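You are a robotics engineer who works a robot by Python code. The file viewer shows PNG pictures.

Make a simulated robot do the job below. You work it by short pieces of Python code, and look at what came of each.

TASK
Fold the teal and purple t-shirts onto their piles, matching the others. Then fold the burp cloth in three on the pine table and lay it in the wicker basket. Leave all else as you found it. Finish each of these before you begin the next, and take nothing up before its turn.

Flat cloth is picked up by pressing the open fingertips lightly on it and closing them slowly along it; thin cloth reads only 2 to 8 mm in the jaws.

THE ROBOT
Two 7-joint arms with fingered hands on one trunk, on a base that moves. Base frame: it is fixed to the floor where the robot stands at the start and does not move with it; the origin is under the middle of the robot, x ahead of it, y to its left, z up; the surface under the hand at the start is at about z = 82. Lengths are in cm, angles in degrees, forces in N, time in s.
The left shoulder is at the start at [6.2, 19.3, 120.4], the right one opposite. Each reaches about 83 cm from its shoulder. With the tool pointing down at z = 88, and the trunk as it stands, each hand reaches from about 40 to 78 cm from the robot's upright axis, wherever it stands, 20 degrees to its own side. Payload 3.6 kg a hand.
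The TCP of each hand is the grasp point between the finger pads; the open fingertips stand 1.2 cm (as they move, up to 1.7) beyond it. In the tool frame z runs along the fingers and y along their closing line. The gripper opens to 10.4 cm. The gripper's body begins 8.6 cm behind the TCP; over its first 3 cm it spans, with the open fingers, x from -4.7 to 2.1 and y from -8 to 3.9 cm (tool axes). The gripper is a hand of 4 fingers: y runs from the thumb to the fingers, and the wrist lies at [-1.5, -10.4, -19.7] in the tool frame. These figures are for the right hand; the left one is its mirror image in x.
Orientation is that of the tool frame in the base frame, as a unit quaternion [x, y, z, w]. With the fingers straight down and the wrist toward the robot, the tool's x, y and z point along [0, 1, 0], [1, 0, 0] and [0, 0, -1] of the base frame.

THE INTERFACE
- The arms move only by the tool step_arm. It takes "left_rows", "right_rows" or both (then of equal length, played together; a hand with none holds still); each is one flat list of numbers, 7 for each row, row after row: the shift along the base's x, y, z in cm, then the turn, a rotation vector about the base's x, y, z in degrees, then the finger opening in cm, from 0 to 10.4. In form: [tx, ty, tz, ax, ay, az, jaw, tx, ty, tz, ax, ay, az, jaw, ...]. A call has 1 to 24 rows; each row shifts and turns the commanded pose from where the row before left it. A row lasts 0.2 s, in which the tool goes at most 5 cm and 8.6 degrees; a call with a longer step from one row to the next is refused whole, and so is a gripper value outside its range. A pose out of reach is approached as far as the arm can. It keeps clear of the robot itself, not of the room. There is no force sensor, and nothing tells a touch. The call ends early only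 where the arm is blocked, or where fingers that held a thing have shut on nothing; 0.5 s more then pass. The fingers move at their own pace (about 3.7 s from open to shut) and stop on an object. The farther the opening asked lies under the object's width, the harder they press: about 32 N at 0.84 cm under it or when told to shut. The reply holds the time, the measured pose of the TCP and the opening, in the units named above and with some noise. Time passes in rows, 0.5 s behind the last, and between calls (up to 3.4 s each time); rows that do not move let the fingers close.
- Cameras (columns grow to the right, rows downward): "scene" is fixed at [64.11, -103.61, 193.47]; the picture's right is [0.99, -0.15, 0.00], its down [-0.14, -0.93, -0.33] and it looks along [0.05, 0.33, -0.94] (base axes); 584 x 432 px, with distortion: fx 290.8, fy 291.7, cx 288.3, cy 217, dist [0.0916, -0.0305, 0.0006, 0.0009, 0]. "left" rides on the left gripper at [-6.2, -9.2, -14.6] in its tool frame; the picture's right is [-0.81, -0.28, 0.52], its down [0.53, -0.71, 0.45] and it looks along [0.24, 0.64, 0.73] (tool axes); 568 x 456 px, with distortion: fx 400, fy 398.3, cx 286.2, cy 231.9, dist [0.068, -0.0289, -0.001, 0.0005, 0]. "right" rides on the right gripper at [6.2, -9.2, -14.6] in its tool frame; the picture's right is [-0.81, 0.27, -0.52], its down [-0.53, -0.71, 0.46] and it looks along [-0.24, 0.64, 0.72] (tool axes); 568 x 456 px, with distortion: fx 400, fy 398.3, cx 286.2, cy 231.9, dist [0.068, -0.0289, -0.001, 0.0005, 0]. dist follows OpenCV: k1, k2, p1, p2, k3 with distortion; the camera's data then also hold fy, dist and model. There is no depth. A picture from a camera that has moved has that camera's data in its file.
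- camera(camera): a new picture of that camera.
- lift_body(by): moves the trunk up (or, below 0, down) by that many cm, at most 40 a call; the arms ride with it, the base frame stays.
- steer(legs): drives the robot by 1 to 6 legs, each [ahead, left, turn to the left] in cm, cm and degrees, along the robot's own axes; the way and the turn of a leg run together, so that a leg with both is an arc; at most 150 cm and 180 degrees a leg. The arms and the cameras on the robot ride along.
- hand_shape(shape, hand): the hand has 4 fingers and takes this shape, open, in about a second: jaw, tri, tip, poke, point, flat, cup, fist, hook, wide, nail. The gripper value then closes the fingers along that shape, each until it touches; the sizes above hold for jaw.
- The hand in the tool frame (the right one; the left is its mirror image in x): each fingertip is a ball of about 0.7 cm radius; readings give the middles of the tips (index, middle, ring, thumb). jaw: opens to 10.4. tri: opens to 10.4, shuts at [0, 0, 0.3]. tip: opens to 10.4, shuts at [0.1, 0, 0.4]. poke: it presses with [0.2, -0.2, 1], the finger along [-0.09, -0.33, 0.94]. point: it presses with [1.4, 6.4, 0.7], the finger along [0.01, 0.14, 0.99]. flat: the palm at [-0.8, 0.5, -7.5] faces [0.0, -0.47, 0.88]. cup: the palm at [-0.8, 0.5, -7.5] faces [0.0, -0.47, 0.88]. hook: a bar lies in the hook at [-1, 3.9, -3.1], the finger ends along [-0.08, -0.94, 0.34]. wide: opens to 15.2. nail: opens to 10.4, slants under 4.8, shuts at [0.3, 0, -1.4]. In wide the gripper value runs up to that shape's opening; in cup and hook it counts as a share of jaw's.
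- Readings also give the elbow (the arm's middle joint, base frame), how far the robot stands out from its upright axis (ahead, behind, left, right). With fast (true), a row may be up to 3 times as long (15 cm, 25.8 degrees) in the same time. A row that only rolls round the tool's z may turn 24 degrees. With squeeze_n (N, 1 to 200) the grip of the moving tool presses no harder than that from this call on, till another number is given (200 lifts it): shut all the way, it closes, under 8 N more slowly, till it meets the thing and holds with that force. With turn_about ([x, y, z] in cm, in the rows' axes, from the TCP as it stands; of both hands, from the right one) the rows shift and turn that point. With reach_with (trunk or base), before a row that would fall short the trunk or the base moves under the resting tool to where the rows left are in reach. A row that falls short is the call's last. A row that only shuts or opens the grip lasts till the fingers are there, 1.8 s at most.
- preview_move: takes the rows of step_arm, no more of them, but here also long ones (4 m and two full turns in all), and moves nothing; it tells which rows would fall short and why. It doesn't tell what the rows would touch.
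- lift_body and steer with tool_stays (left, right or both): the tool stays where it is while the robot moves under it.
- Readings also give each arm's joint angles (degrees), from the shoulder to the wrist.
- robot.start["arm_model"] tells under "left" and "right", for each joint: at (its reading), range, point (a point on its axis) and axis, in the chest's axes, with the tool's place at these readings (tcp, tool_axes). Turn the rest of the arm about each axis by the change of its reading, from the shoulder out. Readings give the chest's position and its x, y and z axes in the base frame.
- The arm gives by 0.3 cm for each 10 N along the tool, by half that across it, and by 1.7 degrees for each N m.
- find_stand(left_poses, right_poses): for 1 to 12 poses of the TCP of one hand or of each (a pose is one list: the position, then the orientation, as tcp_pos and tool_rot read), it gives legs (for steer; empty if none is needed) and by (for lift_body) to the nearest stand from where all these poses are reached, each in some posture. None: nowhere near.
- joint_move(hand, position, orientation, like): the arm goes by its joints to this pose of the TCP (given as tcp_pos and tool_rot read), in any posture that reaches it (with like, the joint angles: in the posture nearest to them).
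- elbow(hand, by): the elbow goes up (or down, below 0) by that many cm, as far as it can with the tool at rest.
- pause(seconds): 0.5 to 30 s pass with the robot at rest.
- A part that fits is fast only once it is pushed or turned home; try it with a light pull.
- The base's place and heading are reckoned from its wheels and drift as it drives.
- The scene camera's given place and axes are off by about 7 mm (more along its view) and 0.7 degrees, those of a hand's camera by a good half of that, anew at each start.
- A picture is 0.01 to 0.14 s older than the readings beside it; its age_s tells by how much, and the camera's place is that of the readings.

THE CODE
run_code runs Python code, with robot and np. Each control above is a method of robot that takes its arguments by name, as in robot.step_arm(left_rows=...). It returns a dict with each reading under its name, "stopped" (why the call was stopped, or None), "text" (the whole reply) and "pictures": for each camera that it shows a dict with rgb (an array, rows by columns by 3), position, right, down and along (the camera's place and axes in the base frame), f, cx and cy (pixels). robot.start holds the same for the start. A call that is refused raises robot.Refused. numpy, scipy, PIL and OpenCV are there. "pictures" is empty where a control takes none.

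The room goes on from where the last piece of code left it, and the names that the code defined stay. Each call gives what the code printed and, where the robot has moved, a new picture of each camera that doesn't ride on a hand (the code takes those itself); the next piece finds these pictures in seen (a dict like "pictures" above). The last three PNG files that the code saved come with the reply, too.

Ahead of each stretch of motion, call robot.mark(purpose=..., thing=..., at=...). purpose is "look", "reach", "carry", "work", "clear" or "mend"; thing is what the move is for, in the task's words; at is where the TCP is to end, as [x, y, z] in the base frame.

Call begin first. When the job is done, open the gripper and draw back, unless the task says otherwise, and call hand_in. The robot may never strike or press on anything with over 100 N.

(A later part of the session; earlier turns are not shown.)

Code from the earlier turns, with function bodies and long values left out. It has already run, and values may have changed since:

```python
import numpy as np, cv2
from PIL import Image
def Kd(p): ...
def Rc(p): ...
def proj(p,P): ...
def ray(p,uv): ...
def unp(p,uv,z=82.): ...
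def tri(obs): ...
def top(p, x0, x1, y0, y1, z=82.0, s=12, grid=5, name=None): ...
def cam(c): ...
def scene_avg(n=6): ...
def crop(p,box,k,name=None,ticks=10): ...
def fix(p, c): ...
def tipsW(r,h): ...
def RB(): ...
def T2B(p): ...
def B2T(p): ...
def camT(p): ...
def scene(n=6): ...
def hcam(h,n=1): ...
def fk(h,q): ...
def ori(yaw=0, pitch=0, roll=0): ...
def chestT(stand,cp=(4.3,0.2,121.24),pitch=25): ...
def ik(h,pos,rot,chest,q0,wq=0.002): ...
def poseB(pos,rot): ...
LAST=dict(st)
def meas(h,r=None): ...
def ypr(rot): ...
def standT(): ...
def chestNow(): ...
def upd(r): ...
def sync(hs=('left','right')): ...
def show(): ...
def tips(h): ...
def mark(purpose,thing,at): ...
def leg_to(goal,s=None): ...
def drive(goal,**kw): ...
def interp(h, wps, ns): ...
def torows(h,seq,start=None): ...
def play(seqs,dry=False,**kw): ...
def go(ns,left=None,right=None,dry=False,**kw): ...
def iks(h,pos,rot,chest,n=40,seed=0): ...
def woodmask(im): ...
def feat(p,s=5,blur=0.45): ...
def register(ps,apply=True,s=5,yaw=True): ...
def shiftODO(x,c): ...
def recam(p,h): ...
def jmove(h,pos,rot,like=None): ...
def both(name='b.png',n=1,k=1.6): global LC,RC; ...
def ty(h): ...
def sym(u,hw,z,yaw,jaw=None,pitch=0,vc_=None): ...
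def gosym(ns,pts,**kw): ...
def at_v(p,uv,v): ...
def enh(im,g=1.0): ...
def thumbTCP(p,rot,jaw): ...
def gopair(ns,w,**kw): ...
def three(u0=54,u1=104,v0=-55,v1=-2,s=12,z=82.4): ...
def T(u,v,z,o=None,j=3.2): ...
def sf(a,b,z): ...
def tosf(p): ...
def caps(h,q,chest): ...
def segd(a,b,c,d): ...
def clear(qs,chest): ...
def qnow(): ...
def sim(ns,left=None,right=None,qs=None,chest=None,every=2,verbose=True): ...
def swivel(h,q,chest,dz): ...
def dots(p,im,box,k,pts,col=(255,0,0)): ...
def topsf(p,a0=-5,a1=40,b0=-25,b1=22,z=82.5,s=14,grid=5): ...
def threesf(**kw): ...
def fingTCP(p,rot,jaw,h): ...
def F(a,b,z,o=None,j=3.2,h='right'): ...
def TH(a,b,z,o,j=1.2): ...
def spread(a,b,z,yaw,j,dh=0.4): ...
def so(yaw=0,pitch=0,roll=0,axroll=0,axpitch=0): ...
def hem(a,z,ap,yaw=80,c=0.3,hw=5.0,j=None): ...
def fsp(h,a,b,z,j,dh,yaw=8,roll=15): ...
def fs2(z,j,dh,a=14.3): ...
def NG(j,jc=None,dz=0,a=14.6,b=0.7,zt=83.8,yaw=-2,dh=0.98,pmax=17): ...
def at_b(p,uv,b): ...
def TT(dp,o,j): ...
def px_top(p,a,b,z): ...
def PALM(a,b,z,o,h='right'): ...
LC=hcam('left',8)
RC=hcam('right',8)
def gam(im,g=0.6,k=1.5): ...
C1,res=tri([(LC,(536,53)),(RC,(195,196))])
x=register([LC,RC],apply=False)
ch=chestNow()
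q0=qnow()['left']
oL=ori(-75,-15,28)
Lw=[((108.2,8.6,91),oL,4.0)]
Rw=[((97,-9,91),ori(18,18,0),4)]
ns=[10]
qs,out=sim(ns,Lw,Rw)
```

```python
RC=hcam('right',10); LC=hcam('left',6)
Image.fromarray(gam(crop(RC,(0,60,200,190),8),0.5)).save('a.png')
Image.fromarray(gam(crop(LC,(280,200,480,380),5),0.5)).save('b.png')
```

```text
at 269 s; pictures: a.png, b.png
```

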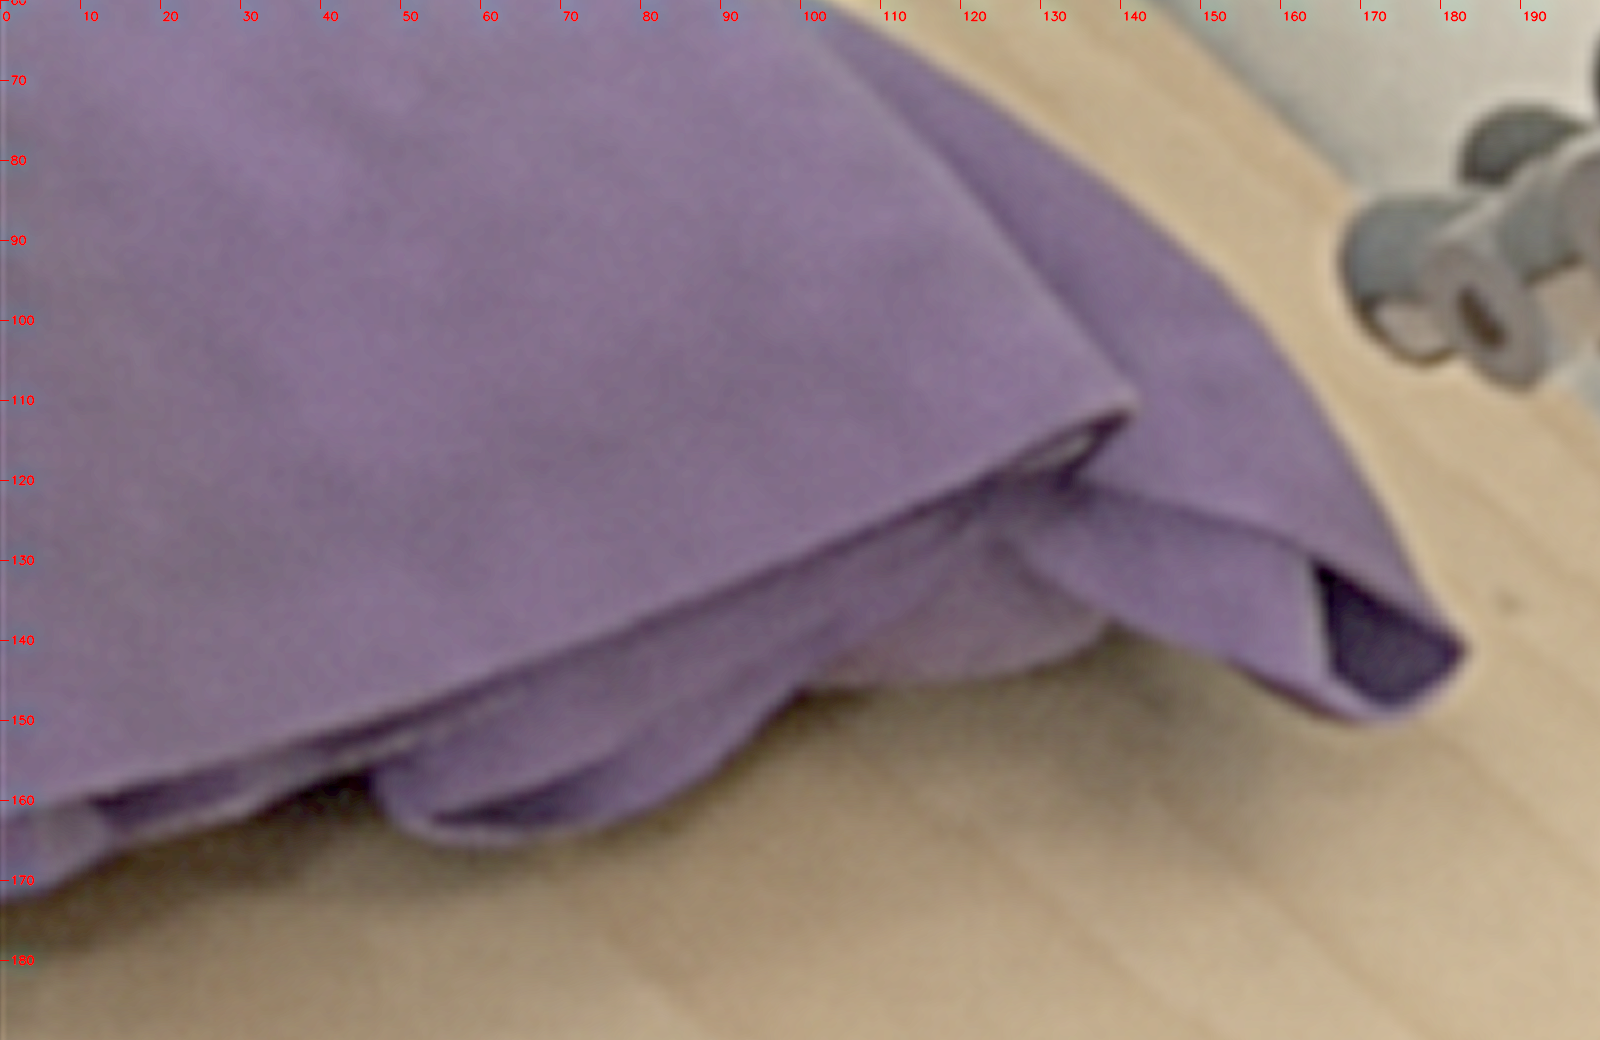

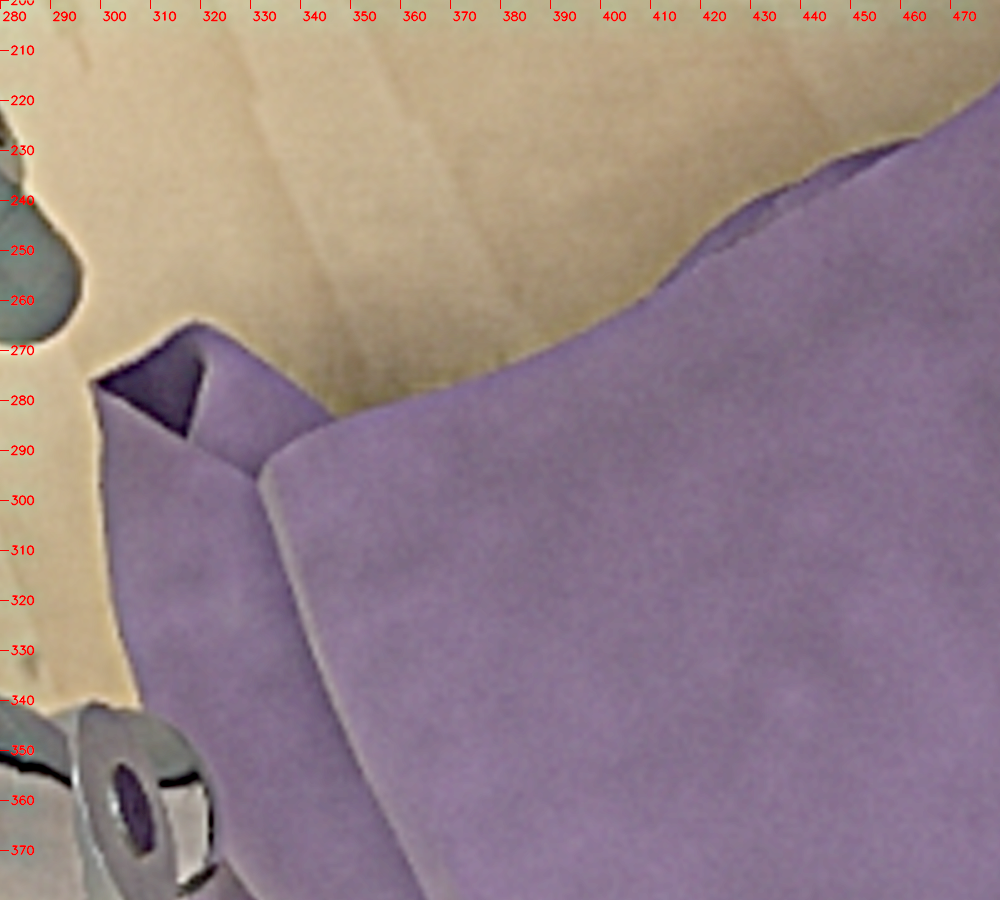

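```python
for nm,l,r_ in [('pleat',(333,293),(142,110)),('tip',(298,276),(183,141)),('low',(319,264),(171,150)),('in',(318,288),(164,130))]:
    X,res=tri([(LC,l),(RC,r_)]); print(nm,np.round(X,2),res)
Image.fromarray(np.hstack([top(p,104,118,2,16,z=84.5,s=50,grid=1) for p in (LC,RC)])).save('a.png')
ch=chestNow(); q0=qnow()['left']
for yaw,p,ro in [(-70,3,28),(-70,-10,30),(-70,3,20),(-60,3,25),(-60,3,15)]:
    q,e,el=ik('left',(113.5,6.3,83.3),ori(yaw,p,ro),ch,q0); print(yaw,p,ro,np.round(q),round(e,2),np.round(el))
```

```text
pleat [109.17   8.35  86.53] [array([1.3, 0.1]), array([ 0.9, -0.2])]
tip [112.85   5.92  84.89] [array([1.4, 0.1]), array([ 1. , -0.4])]
low [111.36   5.8   84.25] [array([0.7, 0.1]), array([ 0.5, -0.2])]
in [111.51   7.29  85.09] [array([-0.1, -0. ]), array([-0.1,  0. ])]
-70 3 28 [ 93.  11. -62.  11.  99. -33. -89.] 0.87 [ 74.  18. 110.]
-70 -10 30 [ 96.   8. -75.  11.  87. -35. -73.] 1.57 [ 74.  16. 111.]
-70 3 20 [ 94.  12. -60.  11.  98. -38. -85.] 2.31 [ 74.  18. 111.]
-60 3 25 [ 94.  10. -68.  11.  93. -30. -69.] 0.65 [ 74.  17. 110.]
-60 3 15 [ 95.  12. -66.  11.  97. -36. -69.] 2.32 [ 74.  18. 111.]
at 269 s; pictures: a.png
```

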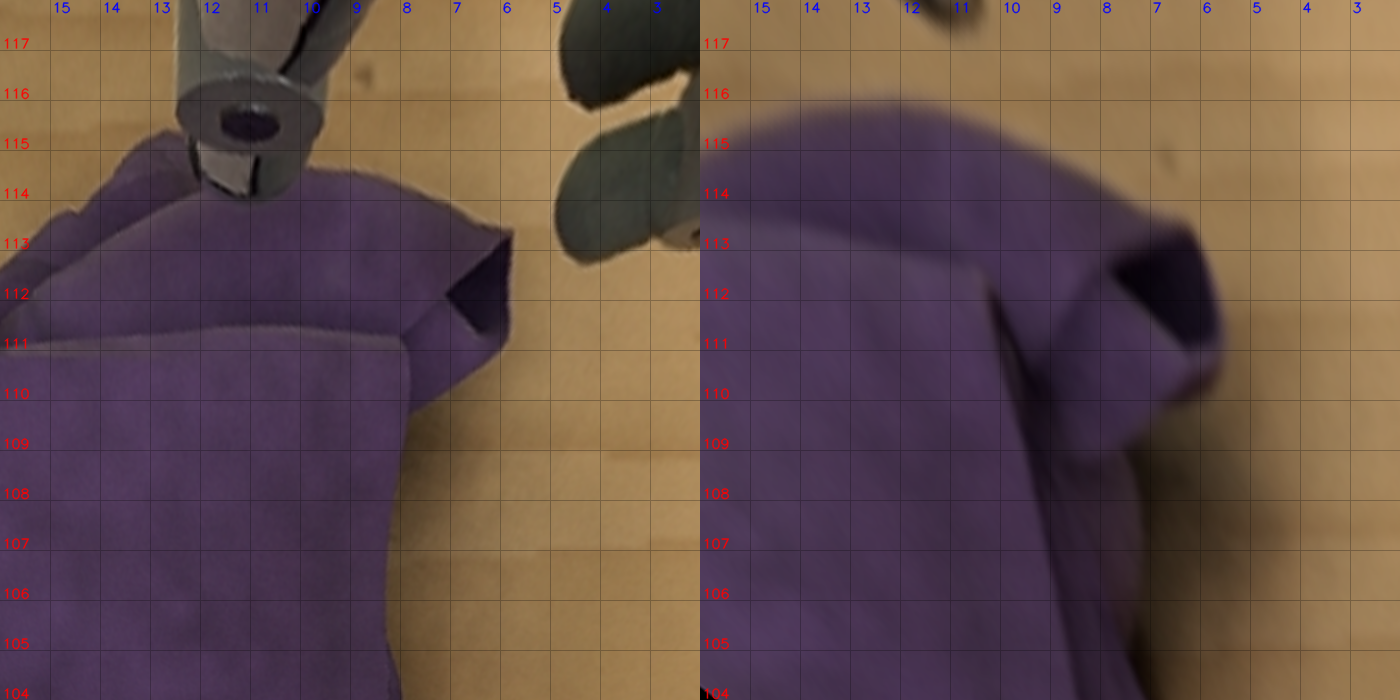

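```python
o=ori(8,20,0); P0=np.array([112.1,7.0,84.7])
Lw=[((110.5,7.2,91),ori(-30,8,12),3.6),(P0+[-0.3,0,4],o,3.4),(P0,o,3.4)]
Rw=[((93,-14,93),ori(24,16,0),4),((91,-17,94),ori(30,14,0),4),(None,None,None)]
ns=[7,6,4]
qs,out=sim(ns,Lw,Rw)
if max(o_[4] for o_ in out)<0.3 and min(o_[1] for o_ in out)>1:
    go(ns,Lw,Rw); both('b.png',3)
    Image.fromarray(np.hstack([gam(crop(LC,(200,200,420,420),4),0.5),gam(crop(RC,(80,20,300,240),4),0.5)])).save('a.png')
```

```text
0:11.8 fing-fing e0.0 low96palm | 2:15.0 fing-fing e0.0 low96palm | 4:15.5 cam-fing e0.0 low96palm | 6:15.0 cam-fing e0.0 low96palm | 8:14.1 cam-fing e0.0 low96palm | 10:13.1 cam-fing e0.0 low94palm | 12:11.7 cam-fing e0.0 low93palm | 14:11.5 cam-fing e0.0 low92palm | 16:11.4 cam-fing e0.0 low89palm
{'left': [87, 20, -74, 48, 9, -49, 78], 'right': [110, 41, -100, 90, 76, -26, 12]}
left [112.06   7.06  84.68] [ 8.  19.9 -0. ] jaw 3.48 err [-0.04  0.06 -0.02] q [90, 20, -80, 48, 12, -49, 81] elb [ 73.  23. 108.]
right [ 91.05 -16.93  94.07] [29.8 14.1  0.2] jaw 4.03 err [0.05 0.07 0.07] q [113, 41, -105, 90, 78, -23, 14] elb [ 55. -39. 119.]
stand [ 33.5   4.9 -14.8] chest [ 37.9   3.8 121.3] t 273.2
at 273 s; pictures: scene, b.png, a.png
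```

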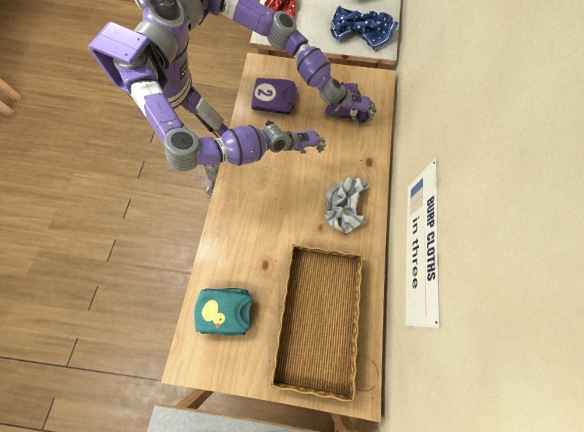

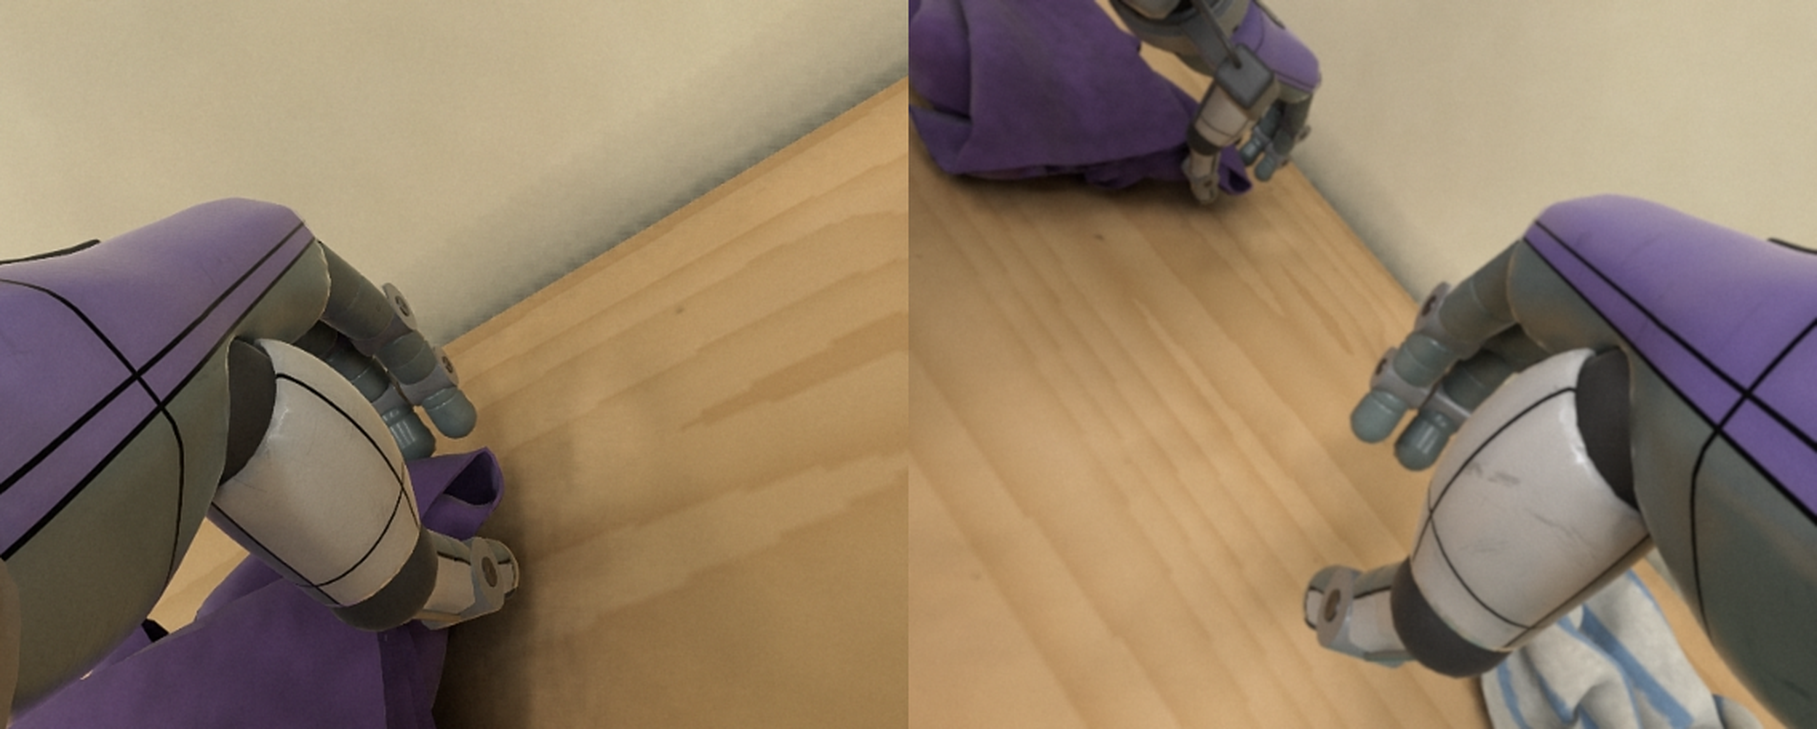

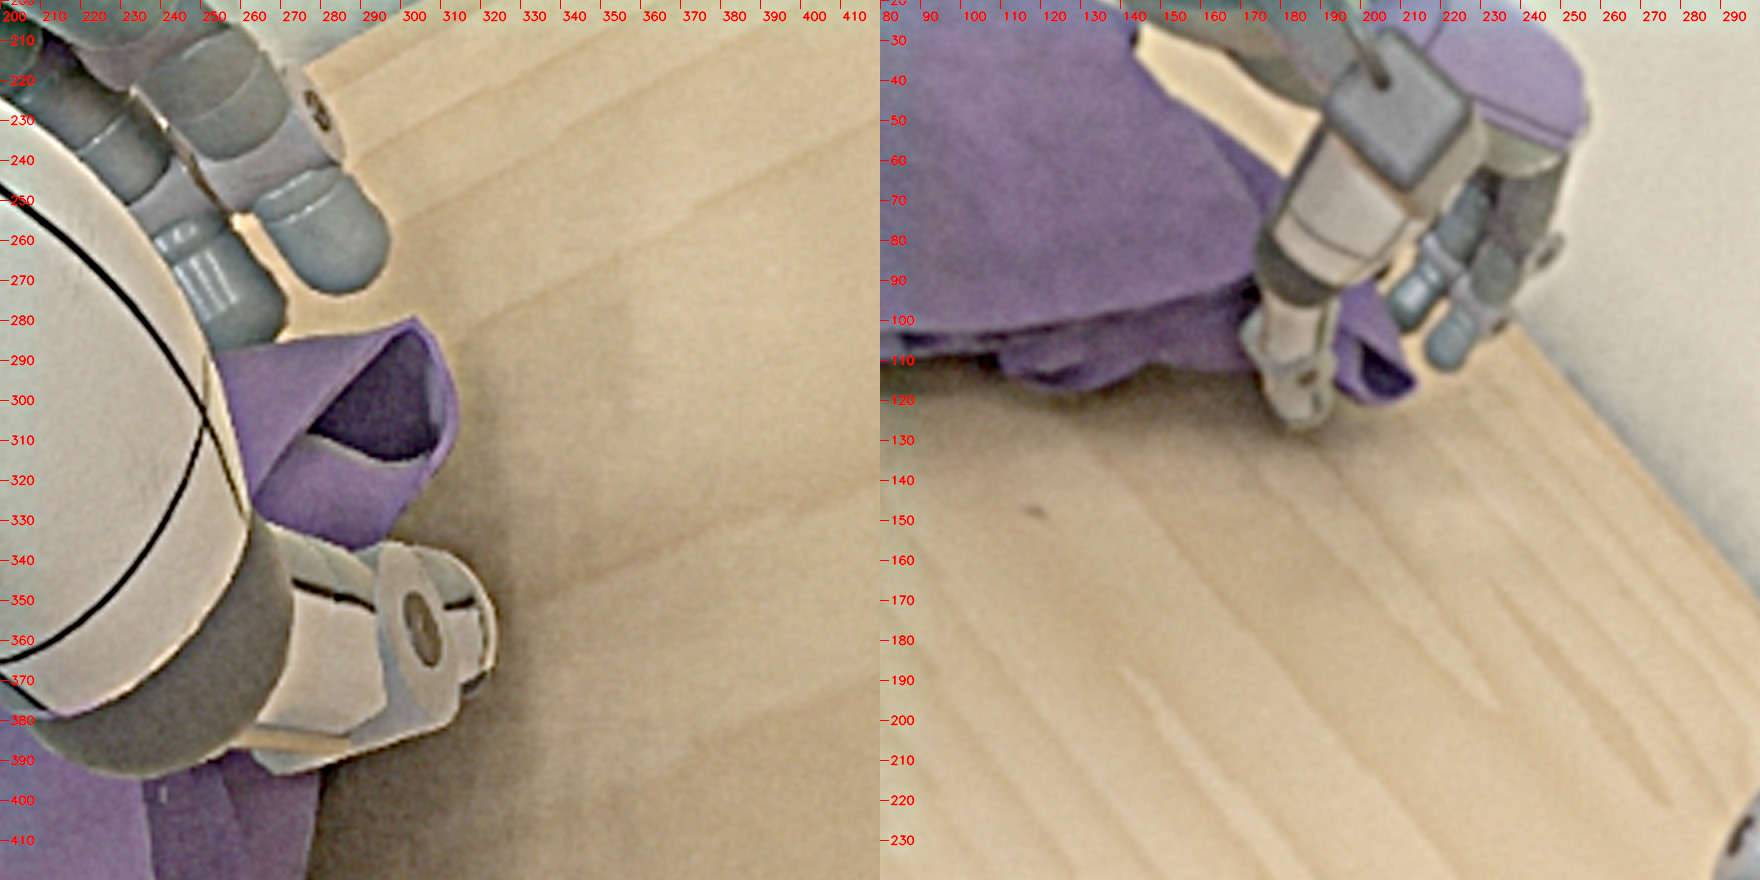

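```python
go([2,7,2],left=[(P0+[0.1,0.4,-0.1],o,3.0),(None,None,0),(None,None,0)],squeeze_n=22)
print(LAST['left_fingertips'])
mark('carry','purple t-shirt',(85,0,125))
go([4,6],left=[((110.5,7.5,90),ori(5,22,0),0),((104,9,103),ori(-5,25,0),0)])
both('b.png',3); S=scene(4); Image.fromarray(crop(S,(290,40,400,150),8)).save('a.png')
```

```text
left [112.21   7.45  84.54] [ 8.  19.9 -0. ] jaw 0.78 err [ 0.01  0.05 -0.06] q [90, 21, -79, 48, 12, -48, 81] elb [ 73.  23. 108.]
right [ 91.04 -16.94  94.07] [29.8 14.1  0.2] jaw 4.03 err [0.04 0.06 0.07] q [113, 41, -105, 90, 78, -23, 14] elb [ 55. -39. 119.]
stand [ 33.5   4.9 -14.8] chest [ 37.9   3.8 121.3] t 276.4
[[-0.49, 1.18, 0.26], [1.21, 1.01, 0.3], [2.72, 0.8, 0.0], [-0.14, -0.2, 0.02]]
left [103.97   9.07 102.95] [-5.  25.2 -0.1] jaw 0.72 err [-0.03  0.07 -0.05] q [99, 48, -76, 100, 23, -66, 71] elb [ 71.  37. 115.]
right [ 91.06 -16.95  94.01] [29.8 14.1  0.2] jaw 4.03 err [0.06 0.05 0.01] q [113, 41, -105, 91, 77, -23, 14] elb [ 55. -39. 119.]
stand [ 33.5   4.9 -14.8] chest [ 37.9   3.8 121.2] t 279.0
at 280 s; pictures: scene, b.png, a.png
```

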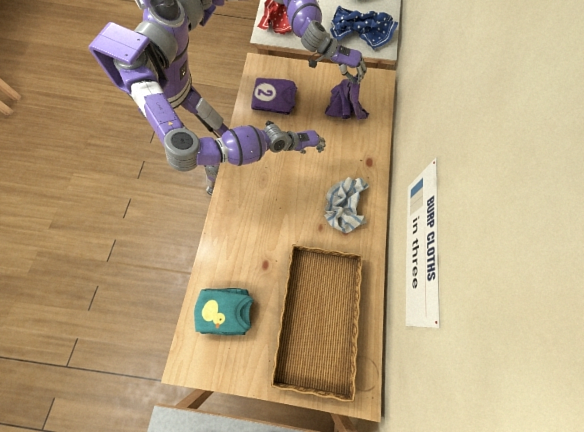

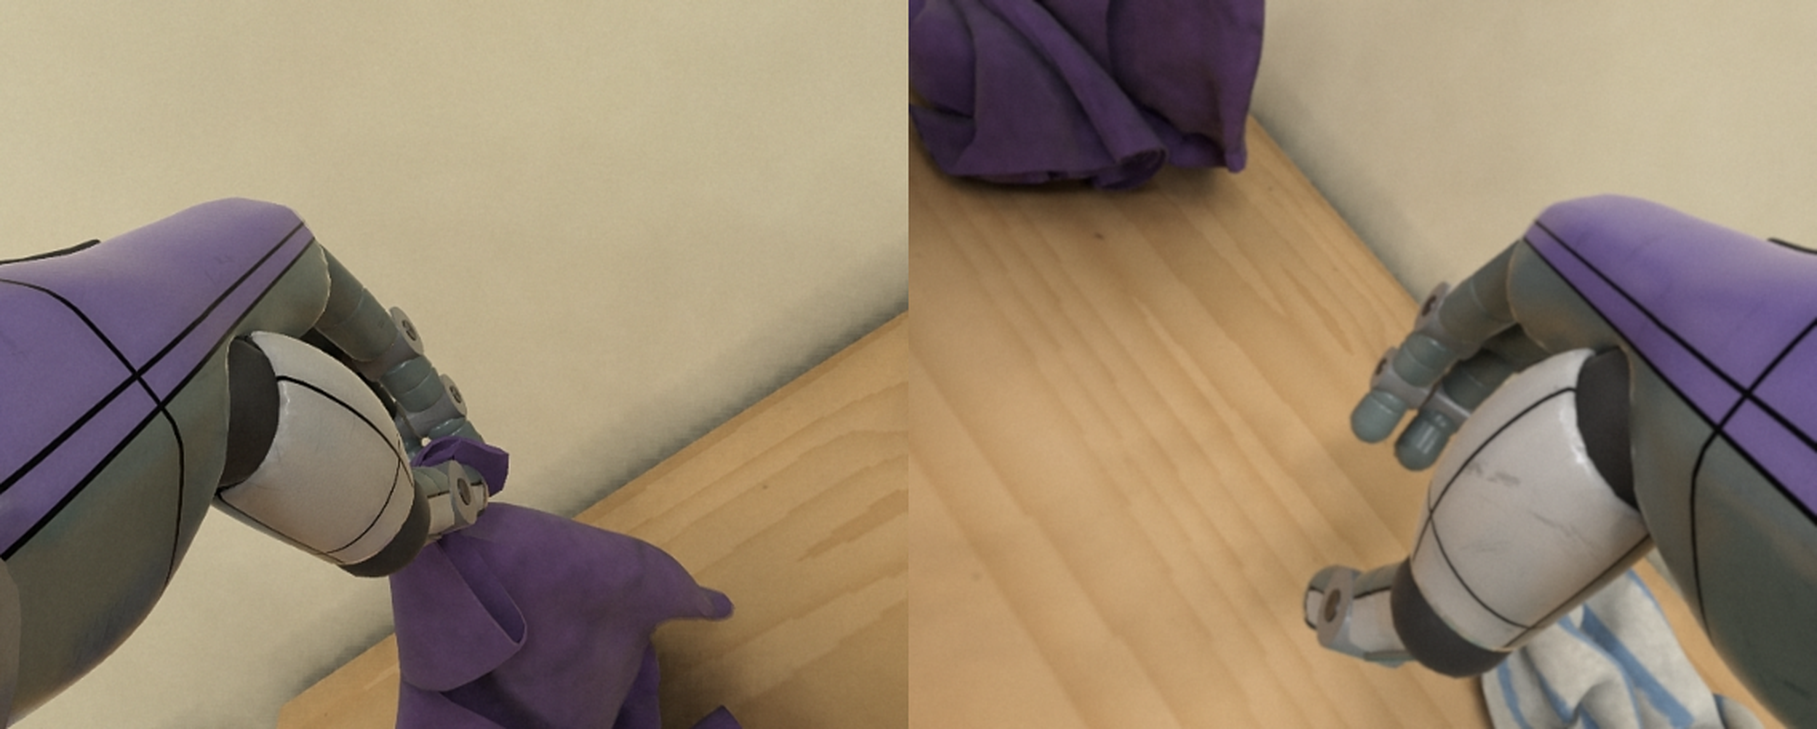

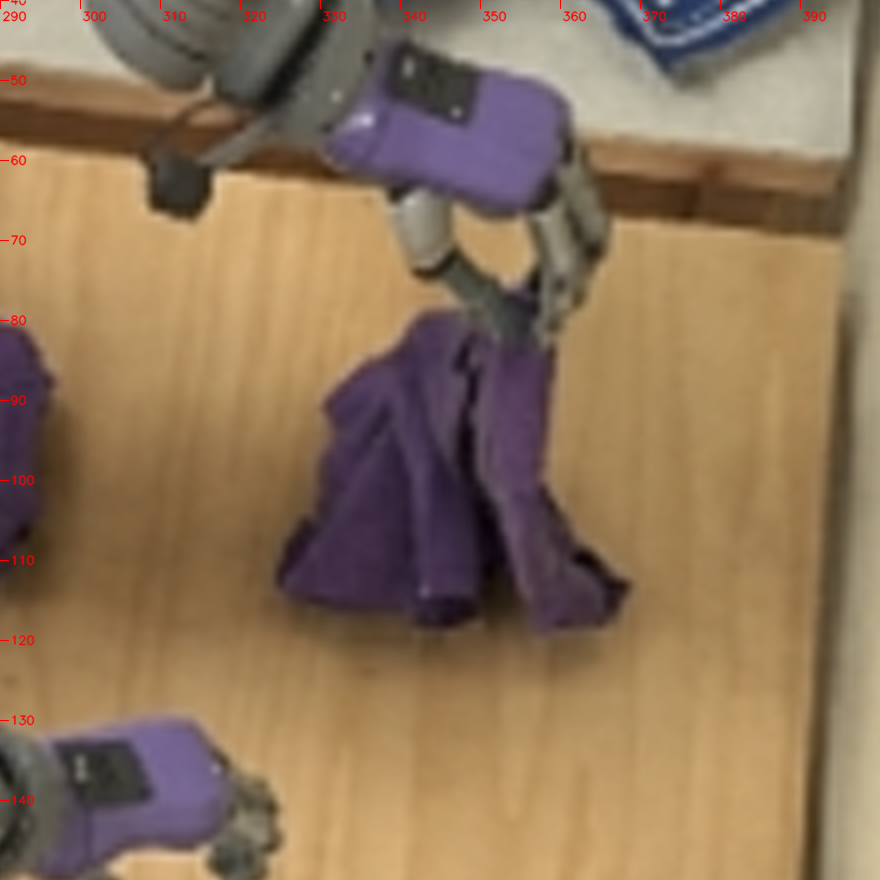

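```python
Lw=[((100,10,120),ori(-10,38,0),0),((92,2,134),ori(-15,50,0),0)]
Rw=[((84,-26,100),ori(34,24,0),5),((76,-34,107),ori(38,36,0),5)]
ns=[7,7]
qs,out=sim(ns,Lw,Rw)
if max(o_[4] for o_ in out)<0.3 and min(o_[1] for o_ in out)>1:
    go(ns,Lw,Rw); both('b.png',3); S=scene(4); Image.fromarray(crop(S,(240,0,380,170),6)).save('a.png')
```

```text
1:23.9 cam-fing e0.0 low100palm | 3:27.5 upper-upper e0.0 low102palm | 5:27.5 upper-upper e0.0 low103palm | 7:27.5 upper-upper e0.0 low105palm | 9:27.5 upper-upper e0.0 low106palm | 11:27.5 upper-upper e0.0 low108palm | 13:27.5 upper-upper e0.0 low110palm
{'left': [126, 44, -64, 121, 31, -85, 66], 'right': [94, 85, -74, 103, 154, -36, -73]}
left [ 92.04   2.07 134.02] [-15.1  50.   -0.1] jaw 0.72 err [0.04 0.07 0.02] q [125, 44, -64, 121, 30, -85, 66] elb [ 72.  35. 126.]
right [ 76.01 -33.94 107.1 ] [38.2 36.3 -0.3] jaw 4.88 err [0.01 0.06 0.1 ] q [91, 85, -71, 103, 154, -36, -73] elb [ 32. -47. 119.]
stand [ 33.5   4.9 -14.8] chest [ 37.9   3.9 121.2] t 283.1
at 287 s; pictures: scene, b.png, a.png
```

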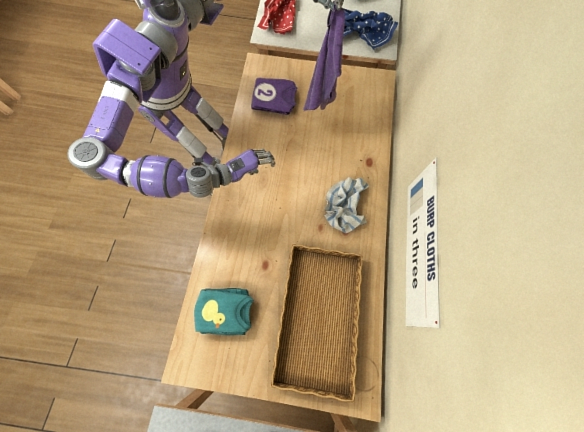

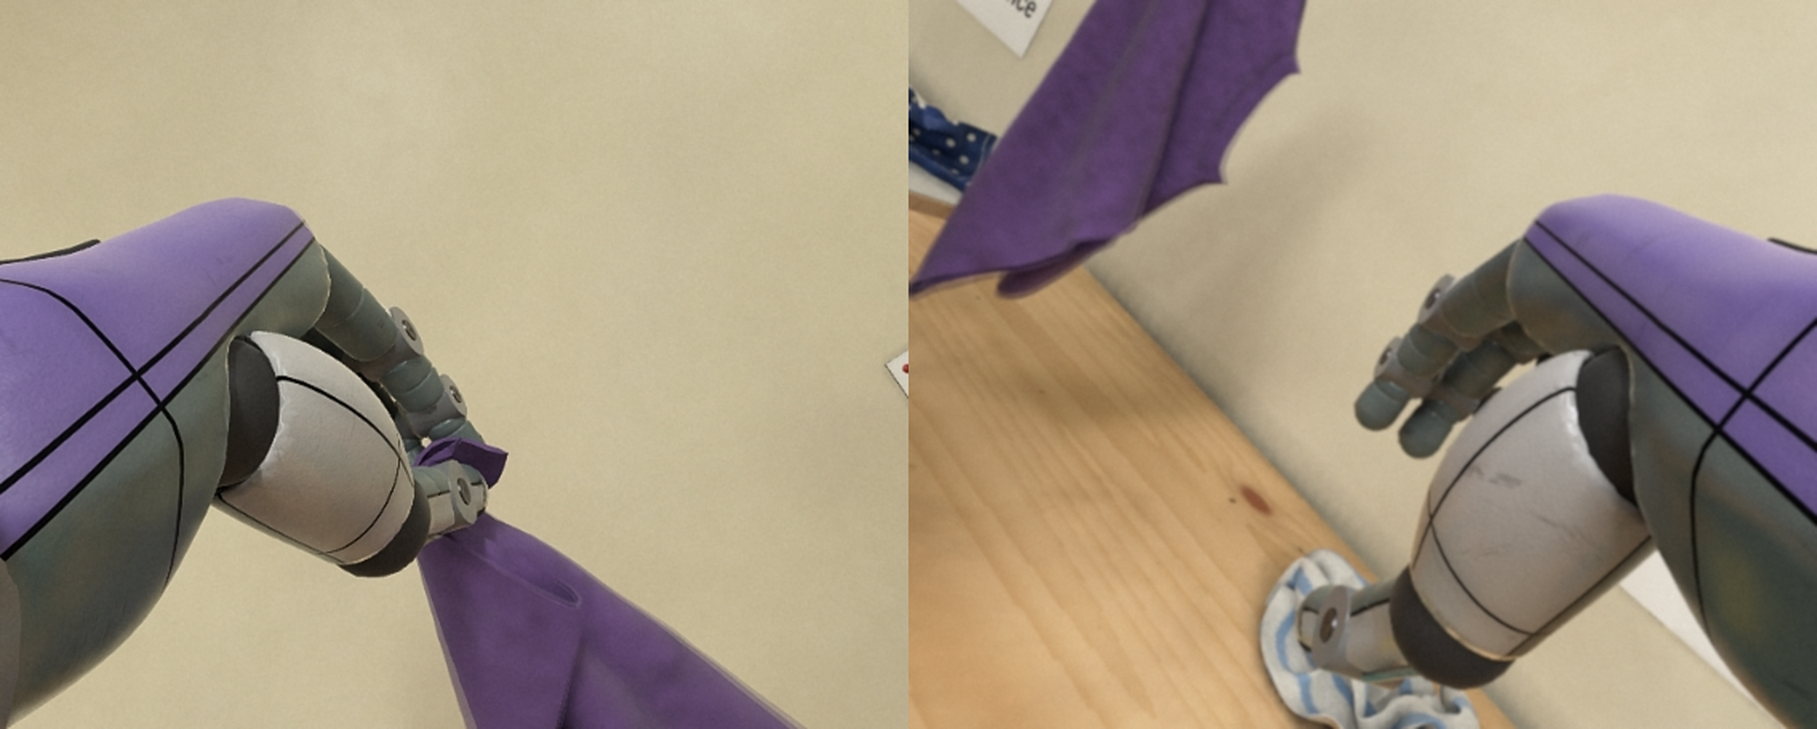

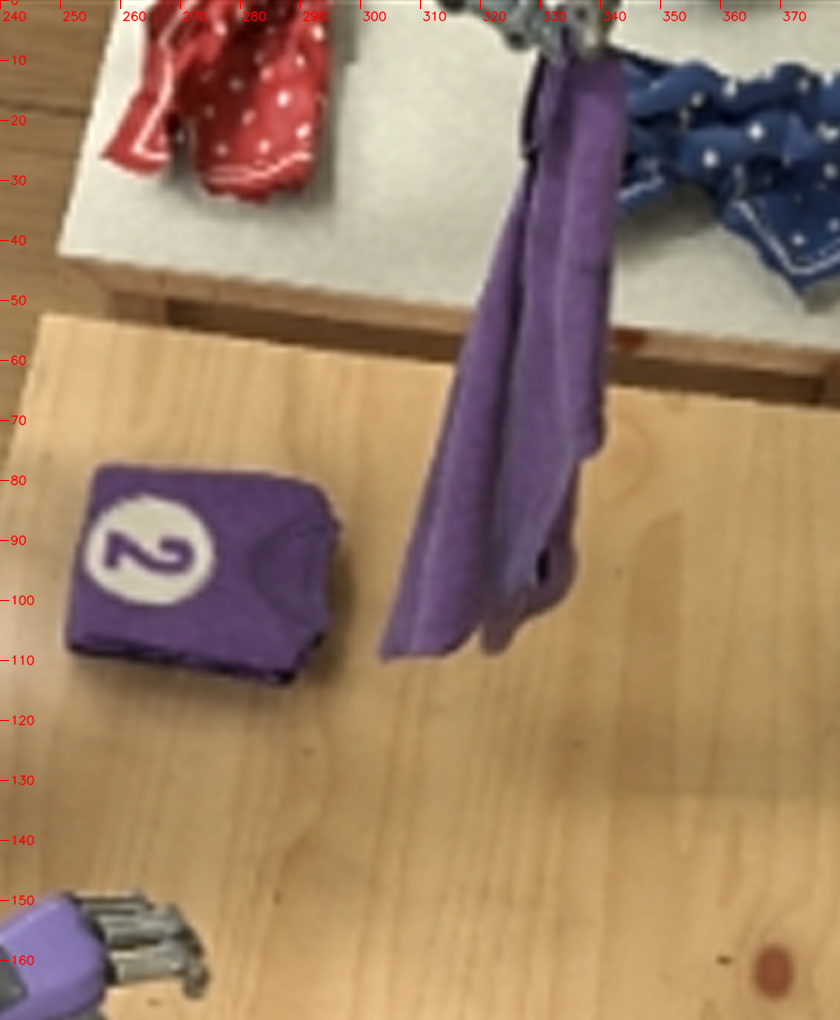

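```python
import linecache
ks=sorted([k for k in linecache.cache if k.startswith('code')],key=lambda k:int(k[4:]))
print(len(ks),ks[:3],ks[-3:])
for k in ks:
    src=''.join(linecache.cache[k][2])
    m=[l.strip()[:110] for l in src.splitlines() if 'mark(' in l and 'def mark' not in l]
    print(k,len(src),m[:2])
```

```text
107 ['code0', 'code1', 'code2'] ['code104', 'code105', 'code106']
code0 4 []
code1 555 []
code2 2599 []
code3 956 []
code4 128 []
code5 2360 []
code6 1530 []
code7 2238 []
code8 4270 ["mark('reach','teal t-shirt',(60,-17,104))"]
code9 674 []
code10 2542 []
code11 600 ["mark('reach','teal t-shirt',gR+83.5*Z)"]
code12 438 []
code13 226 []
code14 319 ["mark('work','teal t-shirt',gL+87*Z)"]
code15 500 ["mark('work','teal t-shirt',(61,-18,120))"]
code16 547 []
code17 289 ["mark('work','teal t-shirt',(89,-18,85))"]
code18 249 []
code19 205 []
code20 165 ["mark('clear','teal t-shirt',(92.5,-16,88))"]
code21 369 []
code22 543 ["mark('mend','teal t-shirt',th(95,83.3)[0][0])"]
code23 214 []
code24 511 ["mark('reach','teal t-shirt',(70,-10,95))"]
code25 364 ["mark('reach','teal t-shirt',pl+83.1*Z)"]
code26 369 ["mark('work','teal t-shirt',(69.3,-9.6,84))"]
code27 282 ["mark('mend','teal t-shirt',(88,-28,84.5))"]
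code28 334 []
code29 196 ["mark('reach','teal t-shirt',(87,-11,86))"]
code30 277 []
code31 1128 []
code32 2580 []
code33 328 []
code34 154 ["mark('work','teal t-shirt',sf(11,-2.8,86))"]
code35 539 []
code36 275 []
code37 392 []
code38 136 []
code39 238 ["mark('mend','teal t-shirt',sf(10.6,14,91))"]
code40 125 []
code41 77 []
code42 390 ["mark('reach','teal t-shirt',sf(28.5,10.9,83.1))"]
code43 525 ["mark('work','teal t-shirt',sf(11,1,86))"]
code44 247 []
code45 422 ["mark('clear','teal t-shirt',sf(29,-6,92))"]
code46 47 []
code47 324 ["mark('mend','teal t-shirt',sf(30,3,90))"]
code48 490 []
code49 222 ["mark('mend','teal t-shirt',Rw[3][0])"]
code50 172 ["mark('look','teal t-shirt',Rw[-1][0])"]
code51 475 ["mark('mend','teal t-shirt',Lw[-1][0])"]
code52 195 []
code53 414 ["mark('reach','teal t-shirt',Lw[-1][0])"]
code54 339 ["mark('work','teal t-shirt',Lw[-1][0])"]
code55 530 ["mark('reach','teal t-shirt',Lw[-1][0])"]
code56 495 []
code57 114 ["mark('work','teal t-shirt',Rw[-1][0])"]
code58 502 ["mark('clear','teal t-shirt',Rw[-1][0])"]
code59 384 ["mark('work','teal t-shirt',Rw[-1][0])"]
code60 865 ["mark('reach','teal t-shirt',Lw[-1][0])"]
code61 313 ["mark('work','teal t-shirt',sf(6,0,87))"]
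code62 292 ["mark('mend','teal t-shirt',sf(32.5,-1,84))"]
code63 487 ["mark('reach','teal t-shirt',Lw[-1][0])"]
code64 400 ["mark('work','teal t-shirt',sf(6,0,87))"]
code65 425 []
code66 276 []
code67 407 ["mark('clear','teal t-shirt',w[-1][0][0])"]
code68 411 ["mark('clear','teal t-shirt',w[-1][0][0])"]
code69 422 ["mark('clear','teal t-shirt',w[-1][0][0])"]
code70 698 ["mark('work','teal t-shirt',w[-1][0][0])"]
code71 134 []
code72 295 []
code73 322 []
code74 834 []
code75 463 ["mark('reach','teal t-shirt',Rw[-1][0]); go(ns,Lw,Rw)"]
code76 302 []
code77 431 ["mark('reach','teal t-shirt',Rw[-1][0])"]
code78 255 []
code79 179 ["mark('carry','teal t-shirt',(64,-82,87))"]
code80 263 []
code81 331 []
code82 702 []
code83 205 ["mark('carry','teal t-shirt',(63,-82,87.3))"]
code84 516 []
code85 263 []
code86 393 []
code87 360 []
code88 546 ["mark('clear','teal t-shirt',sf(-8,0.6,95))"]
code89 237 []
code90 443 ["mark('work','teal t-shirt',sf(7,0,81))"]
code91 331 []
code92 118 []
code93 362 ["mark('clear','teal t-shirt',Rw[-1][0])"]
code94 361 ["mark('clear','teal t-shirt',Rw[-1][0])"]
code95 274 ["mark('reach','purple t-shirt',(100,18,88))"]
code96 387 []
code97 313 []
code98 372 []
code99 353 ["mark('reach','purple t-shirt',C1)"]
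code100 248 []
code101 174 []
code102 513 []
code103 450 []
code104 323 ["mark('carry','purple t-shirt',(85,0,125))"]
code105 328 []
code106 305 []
at 287 s; pictures: none, as the robot has not moved
```

```python
RC=hcam('right',8); S=scene(10)
Image.fromarray(gam(crop(RC,(0,0,270,210),5),0.55)).save('a.png')
Image.fromarray(gam(crop(S,(295,0,355,120),10),0.6)).save('b.png')
for nm,r_,s_ in [('neck up',(244,43),(339,44)),('neck low',(197,114),(339,75)),('low left',(2,183),(304,109)),('low2',(62,184),(322,108))]:
    X,res=tri([(RC,r_),(S,s_)]); print(nm,np.round(X,1),res)
print(RC['position'])
```

```text
neck up [ 97.5   0.5 120.8] [array([-10.2, -34.3]), array([ 4.8, 12.2])]
neck low [ 98.8   1.  109.7] [array([ -8.1, -20.9]), array([2.5, 7.8])]
low left [86.2  4.  90.1] [array([-0. , -0.1]), array([0., 0.])]
low2 [93.6  5.4 90.7] [array([0.7, 1.1]), array([-0.1, -0.4])]
[ 59.62280835 -38.78344734 113.39073461]
at 287 s; pictures: a.png, b.png
```

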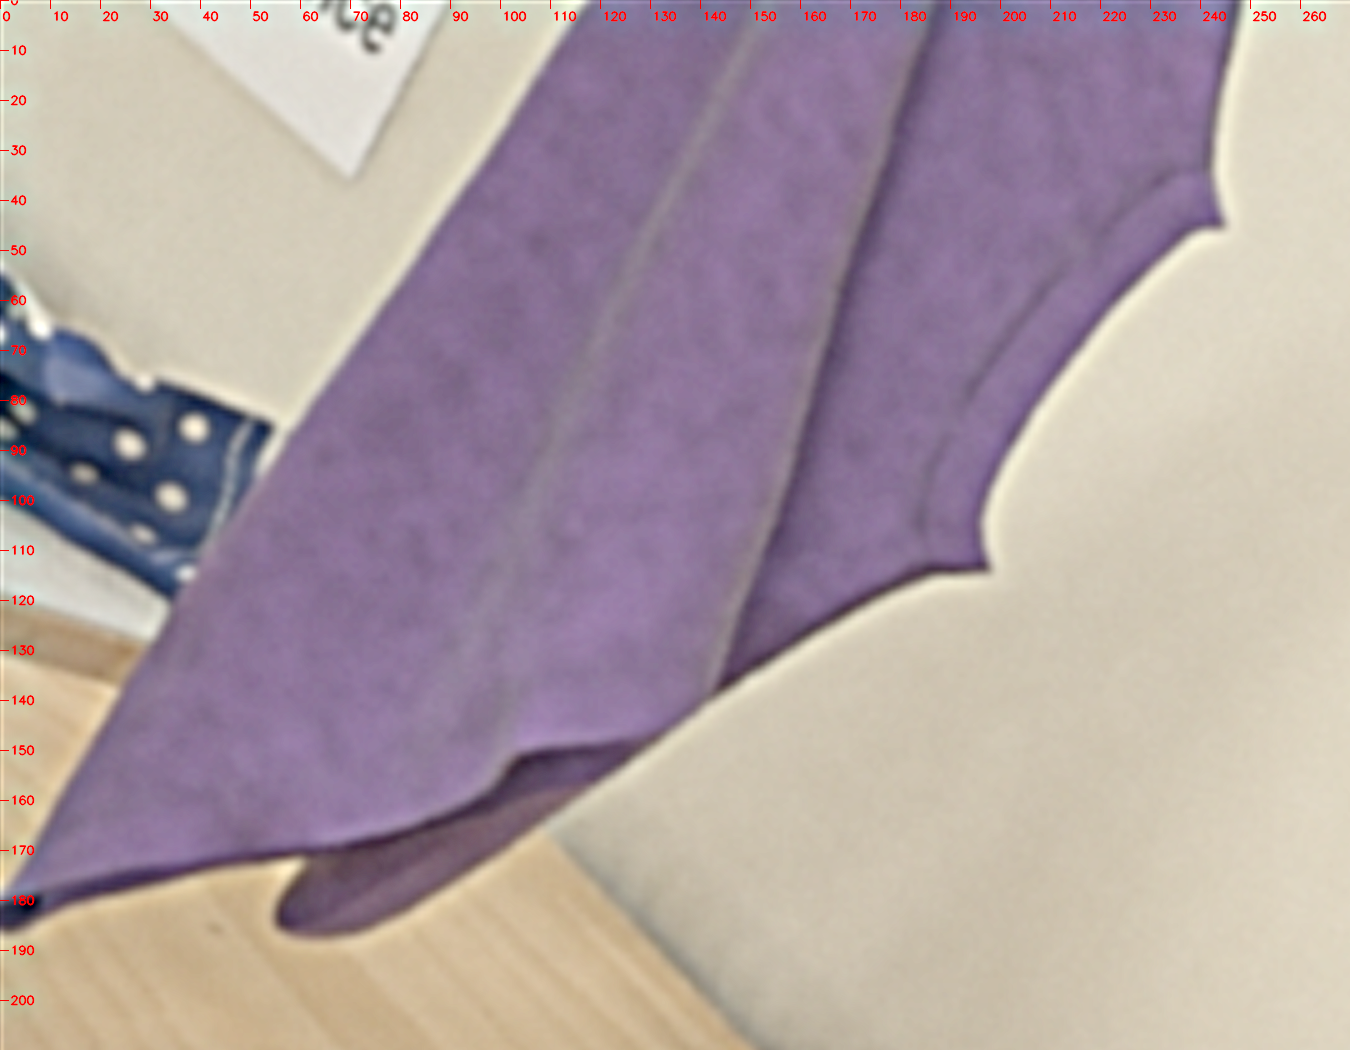

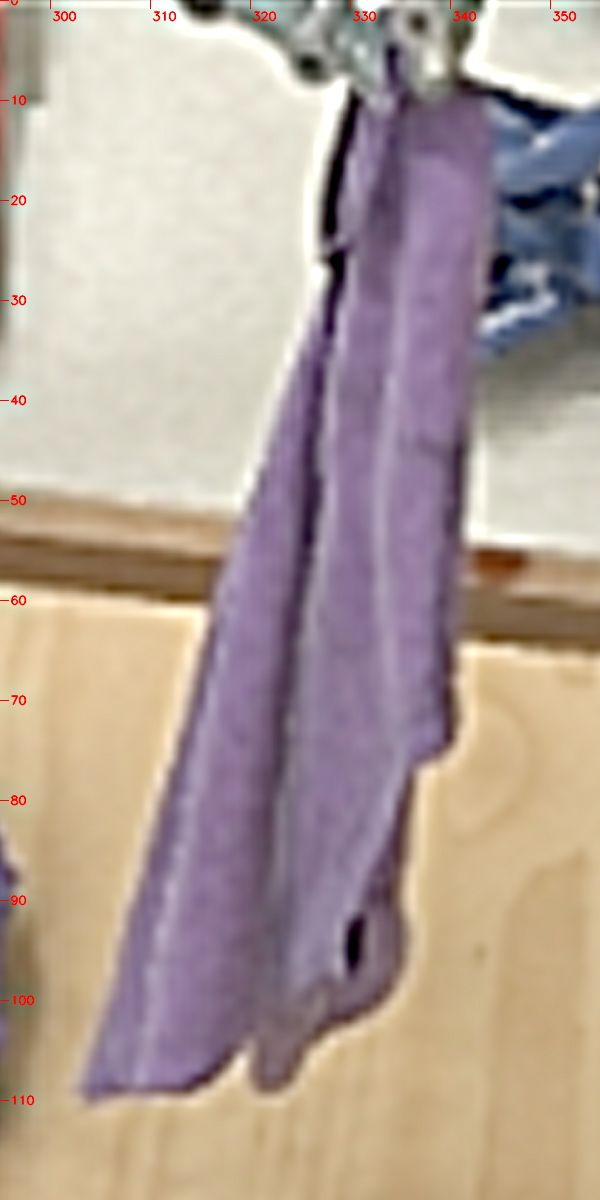

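```python
mark('carry','purple t-shirt',(67,-54,85))
drive((28,-24,-8))
both('b.png',2); x=register([RC],apply=False)
Lw=[((78,-12,133),ori(-58,45,0),0),((68,-7,130),ori(-105,35,0),0)]
Rw=[((68,-68,104),ori(52,28,0),4),((63,-76,101),ori(62,20,0),4)]
ns=[7,8]
qs,out=sim(ns,Lw,Rw)
L2=[((67.5,-22,122),ori(-105,30,0),0),((67,-38,107),ori(-105,20,0),0),((66.5,-50,92),ori(-103,10,0),0),((66,-55,85.5),ori(-100,5,0),0)]
sim(ns+[5,5,5,4],Lw+L2,Rw+[(None,)]*4,every=3)
```

```text
left [ 86.45 -19.65 134.  ] [-8.5 50.1 -0. ] jaw 0.72 err [0. 0. 0.] q [125, 44, -64, 121, 30, -85, 66] elb [ 63.  11. 126.]
right [ 74.74 -57.26 107.11] [44.8 36.3 -0.3] jaw 4.88 err [0. 0. 0.] q [91, 85, -71, 103, 154, -36, -73] elb [ 33. -75. 119.]
stand [ 28.5 -23.6  -8.3] chest [ 32.5 -24.1 121.2] t 289.9
reg [0.38 0.03 0.08] ncc 0.89 n 14636 c [ 98. -22.]
0:27.5 upper-upper e0.0 low110palm | 2:27.5 upper-upper e0.0 low109palm | 4:27.5 upper-upper e0.0 low108palm | 6:27.5 upper-upper e0.0 low108palm | 8:27.5 upper-upper e0.0 low107palm | 10:27.5 upper-upper e0.0 low106palm | 12:27.5 upper-upper e0.0 low106palm | 14:27.5 upper-upper e0.0 low105palm
{'left': [102, 64, -32, 92, 150, -93, -41], 'right': [91, 84, -71, 63, 147, -88, -96]}
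0:27.5 upper-upper e0.0 low110palm | 3:27.5 upper-upper e0.0 low109palm | 6:27.5 upper-upper e0.0 low108palm | 9:27.5 upper-upper e0.0 low107palm | 12:27.5 upper-upper e0.0 low106palm | 15:27.5 upper-upper e0.0 low105palm | 18:27.5 upper-upper e0.0 low105palm | 21:27.5 upper-upper e0.0 low105palm | 24:27.5 upper-upper e0.0 low105palm | 27:22.4 fing-fing e0.0 low102palm | 30:17.3 fing-fing e0.0 low95palm | 33:15.1 fing-fing e0.0 low91palm
{'left': [86, -6, -82, 70, 75, -50, -24], 'right': [91, 84, -72, 63, 147, -88, -96]}
at 291 s; pictures: scene, b.png
```

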